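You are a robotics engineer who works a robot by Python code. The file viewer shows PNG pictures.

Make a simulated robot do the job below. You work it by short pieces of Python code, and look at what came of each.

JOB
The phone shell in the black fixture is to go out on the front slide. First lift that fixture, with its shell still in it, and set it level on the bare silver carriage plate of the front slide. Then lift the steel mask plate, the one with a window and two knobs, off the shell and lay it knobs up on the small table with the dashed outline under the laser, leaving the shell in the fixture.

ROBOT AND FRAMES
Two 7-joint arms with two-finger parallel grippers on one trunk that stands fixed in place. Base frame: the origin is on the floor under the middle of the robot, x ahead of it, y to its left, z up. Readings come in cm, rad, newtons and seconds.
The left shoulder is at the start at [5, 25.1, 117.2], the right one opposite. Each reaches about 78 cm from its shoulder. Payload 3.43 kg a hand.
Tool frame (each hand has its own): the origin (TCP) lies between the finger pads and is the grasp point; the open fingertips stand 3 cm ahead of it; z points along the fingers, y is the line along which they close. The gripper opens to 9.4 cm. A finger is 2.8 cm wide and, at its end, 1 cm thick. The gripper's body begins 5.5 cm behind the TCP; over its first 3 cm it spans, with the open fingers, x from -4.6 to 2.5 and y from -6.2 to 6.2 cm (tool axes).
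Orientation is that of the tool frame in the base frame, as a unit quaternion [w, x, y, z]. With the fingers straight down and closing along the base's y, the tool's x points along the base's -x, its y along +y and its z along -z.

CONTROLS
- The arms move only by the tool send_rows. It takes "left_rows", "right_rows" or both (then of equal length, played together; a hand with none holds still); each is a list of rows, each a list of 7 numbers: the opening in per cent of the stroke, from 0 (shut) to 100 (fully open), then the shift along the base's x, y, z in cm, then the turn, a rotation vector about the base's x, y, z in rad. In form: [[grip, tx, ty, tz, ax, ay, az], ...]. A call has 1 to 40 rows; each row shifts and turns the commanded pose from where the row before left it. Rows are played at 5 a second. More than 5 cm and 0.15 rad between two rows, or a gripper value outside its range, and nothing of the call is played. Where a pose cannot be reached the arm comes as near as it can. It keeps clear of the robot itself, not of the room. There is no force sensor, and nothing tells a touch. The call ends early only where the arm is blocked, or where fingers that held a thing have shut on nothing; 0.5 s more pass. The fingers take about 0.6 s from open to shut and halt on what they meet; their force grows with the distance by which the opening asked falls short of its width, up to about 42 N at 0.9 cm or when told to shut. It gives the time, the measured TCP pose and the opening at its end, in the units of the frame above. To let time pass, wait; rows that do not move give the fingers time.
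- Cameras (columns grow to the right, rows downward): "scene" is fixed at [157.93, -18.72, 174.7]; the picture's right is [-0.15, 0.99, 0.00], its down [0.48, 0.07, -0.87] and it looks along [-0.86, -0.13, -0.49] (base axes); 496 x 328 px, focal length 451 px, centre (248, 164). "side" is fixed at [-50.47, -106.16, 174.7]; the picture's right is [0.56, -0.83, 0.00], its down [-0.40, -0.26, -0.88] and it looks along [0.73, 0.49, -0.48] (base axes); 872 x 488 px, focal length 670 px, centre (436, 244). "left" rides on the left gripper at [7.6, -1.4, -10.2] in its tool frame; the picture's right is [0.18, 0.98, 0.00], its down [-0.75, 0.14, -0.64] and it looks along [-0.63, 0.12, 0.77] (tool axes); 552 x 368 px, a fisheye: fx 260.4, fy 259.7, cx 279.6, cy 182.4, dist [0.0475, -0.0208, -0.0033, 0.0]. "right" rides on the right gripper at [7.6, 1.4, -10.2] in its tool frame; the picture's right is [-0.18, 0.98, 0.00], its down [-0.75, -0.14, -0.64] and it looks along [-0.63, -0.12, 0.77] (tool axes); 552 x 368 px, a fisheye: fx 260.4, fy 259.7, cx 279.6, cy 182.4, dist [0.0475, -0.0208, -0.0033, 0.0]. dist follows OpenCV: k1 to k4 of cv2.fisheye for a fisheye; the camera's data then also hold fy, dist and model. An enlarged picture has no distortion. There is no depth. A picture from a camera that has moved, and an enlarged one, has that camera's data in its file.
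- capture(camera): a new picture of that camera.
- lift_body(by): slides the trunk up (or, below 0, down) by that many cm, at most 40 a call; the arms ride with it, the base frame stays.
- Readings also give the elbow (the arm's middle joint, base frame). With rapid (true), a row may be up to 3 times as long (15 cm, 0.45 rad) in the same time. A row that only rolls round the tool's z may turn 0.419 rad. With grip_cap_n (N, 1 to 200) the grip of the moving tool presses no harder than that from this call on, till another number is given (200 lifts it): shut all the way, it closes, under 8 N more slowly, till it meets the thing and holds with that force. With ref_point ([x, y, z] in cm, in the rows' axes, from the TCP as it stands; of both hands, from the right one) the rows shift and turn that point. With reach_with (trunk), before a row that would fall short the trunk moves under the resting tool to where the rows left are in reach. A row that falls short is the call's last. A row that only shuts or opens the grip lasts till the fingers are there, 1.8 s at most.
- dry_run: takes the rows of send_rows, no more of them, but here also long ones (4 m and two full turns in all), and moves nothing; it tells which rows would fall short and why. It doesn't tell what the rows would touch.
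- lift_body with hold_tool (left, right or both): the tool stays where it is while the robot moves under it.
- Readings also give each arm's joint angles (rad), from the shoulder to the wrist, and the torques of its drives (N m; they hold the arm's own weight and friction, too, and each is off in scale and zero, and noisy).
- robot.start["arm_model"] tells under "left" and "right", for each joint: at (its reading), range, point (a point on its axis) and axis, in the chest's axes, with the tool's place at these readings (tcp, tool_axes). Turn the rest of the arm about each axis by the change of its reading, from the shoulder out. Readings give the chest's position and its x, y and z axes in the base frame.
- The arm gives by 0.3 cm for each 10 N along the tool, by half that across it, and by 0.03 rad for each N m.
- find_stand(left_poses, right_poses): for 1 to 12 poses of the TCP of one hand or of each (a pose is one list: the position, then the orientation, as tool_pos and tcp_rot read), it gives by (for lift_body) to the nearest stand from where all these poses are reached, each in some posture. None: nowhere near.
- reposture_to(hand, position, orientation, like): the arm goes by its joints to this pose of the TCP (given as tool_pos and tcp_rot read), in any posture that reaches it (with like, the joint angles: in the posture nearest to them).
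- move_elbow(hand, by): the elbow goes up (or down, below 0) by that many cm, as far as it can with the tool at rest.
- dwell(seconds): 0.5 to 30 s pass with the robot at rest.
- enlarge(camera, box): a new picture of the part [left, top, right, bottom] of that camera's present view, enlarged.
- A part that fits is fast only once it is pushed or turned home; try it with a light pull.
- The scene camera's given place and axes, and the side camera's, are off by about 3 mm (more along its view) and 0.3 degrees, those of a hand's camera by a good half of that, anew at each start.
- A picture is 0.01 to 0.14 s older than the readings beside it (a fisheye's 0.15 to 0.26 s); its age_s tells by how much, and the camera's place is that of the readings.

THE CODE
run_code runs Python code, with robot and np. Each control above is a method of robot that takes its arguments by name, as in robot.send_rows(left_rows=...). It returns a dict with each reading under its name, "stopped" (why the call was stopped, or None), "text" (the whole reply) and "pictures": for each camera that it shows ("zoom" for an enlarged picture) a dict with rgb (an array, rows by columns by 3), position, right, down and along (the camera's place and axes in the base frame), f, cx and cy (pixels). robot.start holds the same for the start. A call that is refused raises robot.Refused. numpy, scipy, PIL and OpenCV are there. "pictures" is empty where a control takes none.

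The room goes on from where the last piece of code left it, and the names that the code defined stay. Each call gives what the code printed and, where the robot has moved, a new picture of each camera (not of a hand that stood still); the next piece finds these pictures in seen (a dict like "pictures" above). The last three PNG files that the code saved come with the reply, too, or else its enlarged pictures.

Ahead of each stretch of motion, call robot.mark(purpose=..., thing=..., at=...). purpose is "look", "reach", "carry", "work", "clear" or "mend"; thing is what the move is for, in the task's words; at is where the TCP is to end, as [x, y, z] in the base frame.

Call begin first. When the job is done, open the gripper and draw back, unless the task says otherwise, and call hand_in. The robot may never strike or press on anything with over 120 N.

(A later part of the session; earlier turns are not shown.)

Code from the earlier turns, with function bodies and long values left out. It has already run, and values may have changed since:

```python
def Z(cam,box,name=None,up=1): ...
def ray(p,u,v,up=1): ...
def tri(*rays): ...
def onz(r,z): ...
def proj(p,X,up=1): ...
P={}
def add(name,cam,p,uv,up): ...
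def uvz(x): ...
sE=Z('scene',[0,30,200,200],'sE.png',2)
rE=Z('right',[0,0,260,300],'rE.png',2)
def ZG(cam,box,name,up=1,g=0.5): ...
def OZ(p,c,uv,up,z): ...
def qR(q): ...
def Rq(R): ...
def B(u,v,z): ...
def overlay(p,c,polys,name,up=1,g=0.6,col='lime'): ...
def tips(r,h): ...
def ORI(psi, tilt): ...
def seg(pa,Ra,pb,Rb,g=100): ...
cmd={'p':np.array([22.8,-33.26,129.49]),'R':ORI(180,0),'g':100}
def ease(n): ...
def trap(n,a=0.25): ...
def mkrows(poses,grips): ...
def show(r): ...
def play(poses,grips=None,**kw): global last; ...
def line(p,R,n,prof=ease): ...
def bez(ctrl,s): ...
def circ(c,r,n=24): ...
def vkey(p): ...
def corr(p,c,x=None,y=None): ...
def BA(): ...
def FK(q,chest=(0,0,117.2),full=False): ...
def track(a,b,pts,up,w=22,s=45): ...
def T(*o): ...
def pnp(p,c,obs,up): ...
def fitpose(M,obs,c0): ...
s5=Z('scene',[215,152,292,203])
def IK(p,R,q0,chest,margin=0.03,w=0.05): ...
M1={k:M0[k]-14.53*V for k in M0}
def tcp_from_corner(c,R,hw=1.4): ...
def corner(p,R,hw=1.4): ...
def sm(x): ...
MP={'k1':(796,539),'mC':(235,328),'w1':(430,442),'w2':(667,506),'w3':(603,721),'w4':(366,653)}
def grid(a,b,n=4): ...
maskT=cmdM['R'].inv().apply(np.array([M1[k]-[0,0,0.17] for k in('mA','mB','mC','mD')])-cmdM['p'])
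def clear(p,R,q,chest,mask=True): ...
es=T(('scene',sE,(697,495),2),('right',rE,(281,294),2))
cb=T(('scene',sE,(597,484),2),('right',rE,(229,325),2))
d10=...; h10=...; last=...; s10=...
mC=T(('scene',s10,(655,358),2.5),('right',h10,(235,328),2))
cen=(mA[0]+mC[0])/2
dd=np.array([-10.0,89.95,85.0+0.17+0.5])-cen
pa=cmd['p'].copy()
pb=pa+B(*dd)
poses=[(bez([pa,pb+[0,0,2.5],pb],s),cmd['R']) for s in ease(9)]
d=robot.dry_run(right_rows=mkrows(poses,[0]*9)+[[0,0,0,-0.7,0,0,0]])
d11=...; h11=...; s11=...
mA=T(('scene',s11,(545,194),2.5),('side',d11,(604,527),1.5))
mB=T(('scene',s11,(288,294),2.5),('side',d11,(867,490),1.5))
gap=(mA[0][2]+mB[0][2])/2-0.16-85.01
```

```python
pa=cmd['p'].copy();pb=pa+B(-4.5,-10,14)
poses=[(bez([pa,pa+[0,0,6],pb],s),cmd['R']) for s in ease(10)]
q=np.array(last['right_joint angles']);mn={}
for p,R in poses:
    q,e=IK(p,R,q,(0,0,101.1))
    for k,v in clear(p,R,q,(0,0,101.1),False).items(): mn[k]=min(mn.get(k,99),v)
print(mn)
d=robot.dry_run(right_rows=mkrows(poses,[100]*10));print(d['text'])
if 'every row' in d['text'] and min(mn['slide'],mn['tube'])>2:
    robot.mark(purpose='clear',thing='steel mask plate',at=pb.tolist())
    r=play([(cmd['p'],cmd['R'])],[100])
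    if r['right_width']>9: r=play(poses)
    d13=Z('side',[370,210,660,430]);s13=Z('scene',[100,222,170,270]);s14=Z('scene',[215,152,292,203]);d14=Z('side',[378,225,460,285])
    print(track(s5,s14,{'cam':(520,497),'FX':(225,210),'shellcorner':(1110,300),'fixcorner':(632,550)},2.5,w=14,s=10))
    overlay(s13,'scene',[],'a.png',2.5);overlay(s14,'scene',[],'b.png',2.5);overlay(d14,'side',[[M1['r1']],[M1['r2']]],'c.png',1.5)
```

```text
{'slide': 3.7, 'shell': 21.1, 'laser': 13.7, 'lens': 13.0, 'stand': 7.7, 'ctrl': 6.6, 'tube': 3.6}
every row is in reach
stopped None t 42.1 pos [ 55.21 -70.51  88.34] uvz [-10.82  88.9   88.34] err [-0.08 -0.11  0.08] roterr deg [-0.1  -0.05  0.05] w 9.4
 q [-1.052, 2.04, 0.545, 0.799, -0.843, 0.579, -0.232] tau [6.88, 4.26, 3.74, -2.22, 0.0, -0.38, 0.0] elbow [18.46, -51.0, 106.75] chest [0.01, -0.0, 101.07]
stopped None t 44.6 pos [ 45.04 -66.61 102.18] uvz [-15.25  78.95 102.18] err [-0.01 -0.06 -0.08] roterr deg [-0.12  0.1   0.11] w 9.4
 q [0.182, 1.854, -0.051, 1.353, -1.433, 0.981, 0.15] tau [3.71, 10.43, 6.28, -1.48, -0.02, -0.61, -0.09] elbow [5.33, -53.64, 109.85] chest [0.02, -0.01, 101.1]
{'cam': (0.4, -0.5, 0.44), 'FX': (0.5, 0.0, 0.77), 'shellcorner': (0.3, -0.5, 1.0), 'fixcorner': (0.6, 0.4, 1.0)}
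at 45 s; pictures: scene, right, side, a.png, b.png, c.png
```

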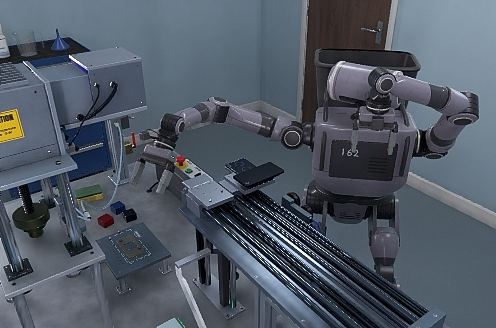

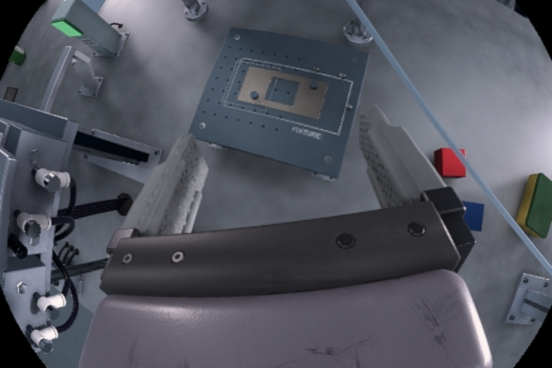

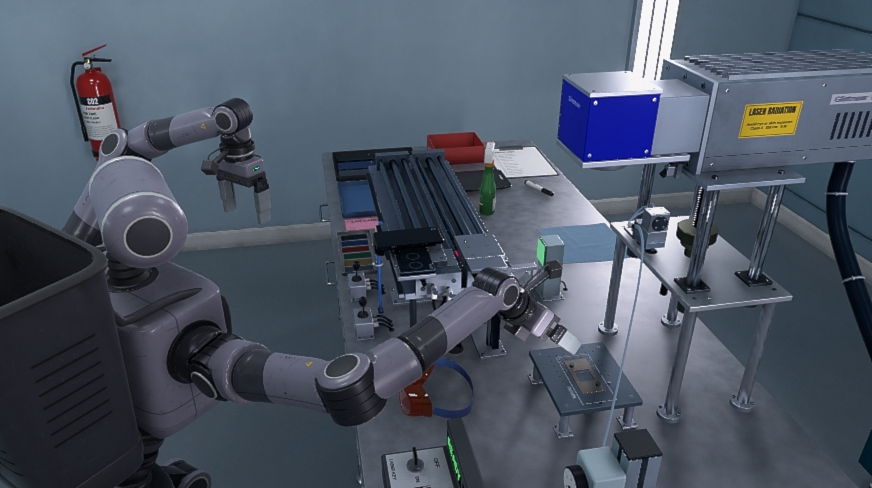

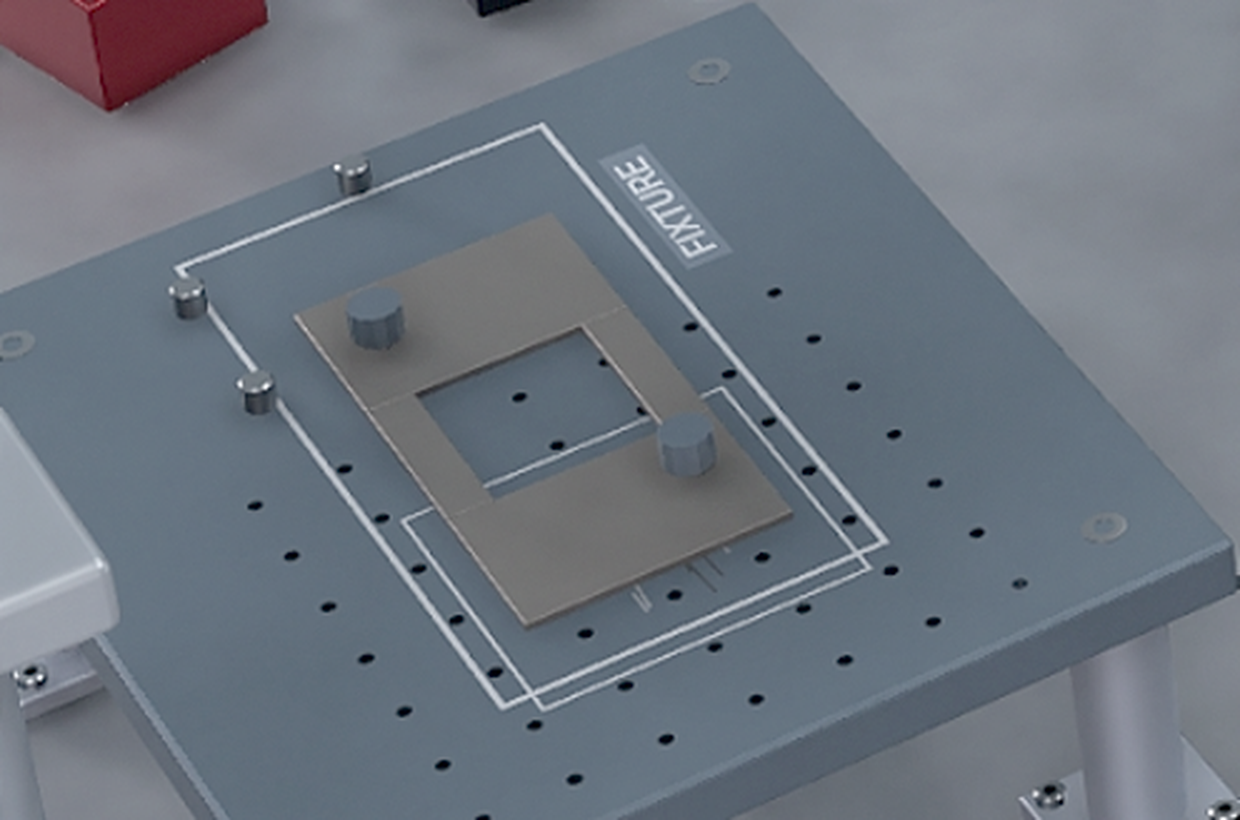

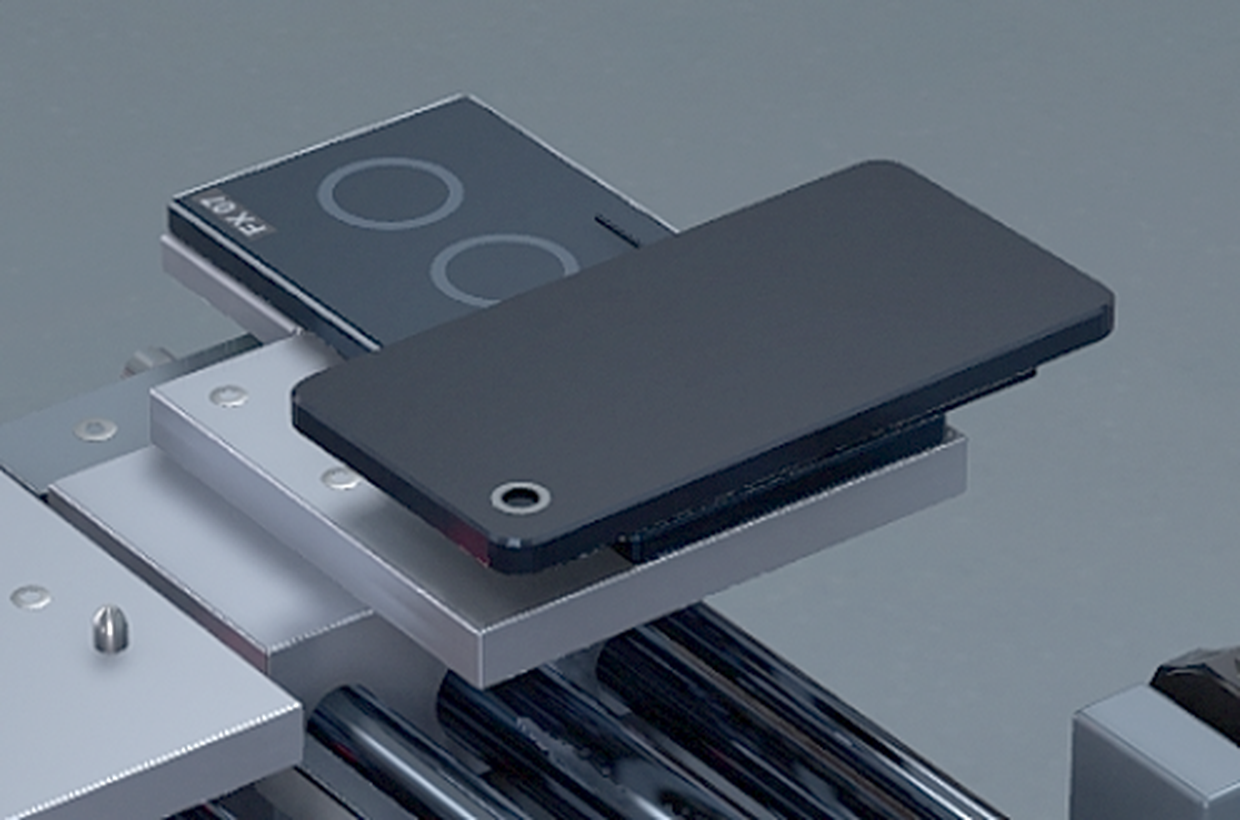

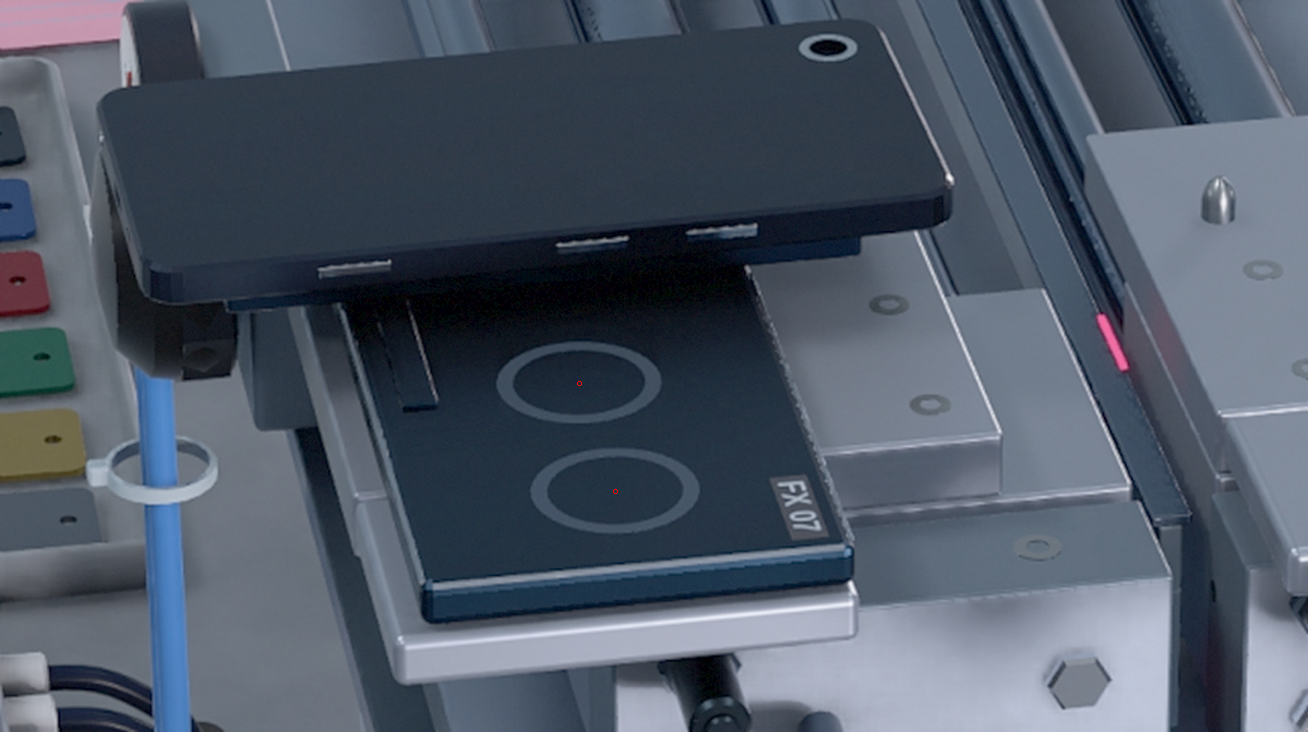

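Request:
hand_in()

```text
Handed in.
```

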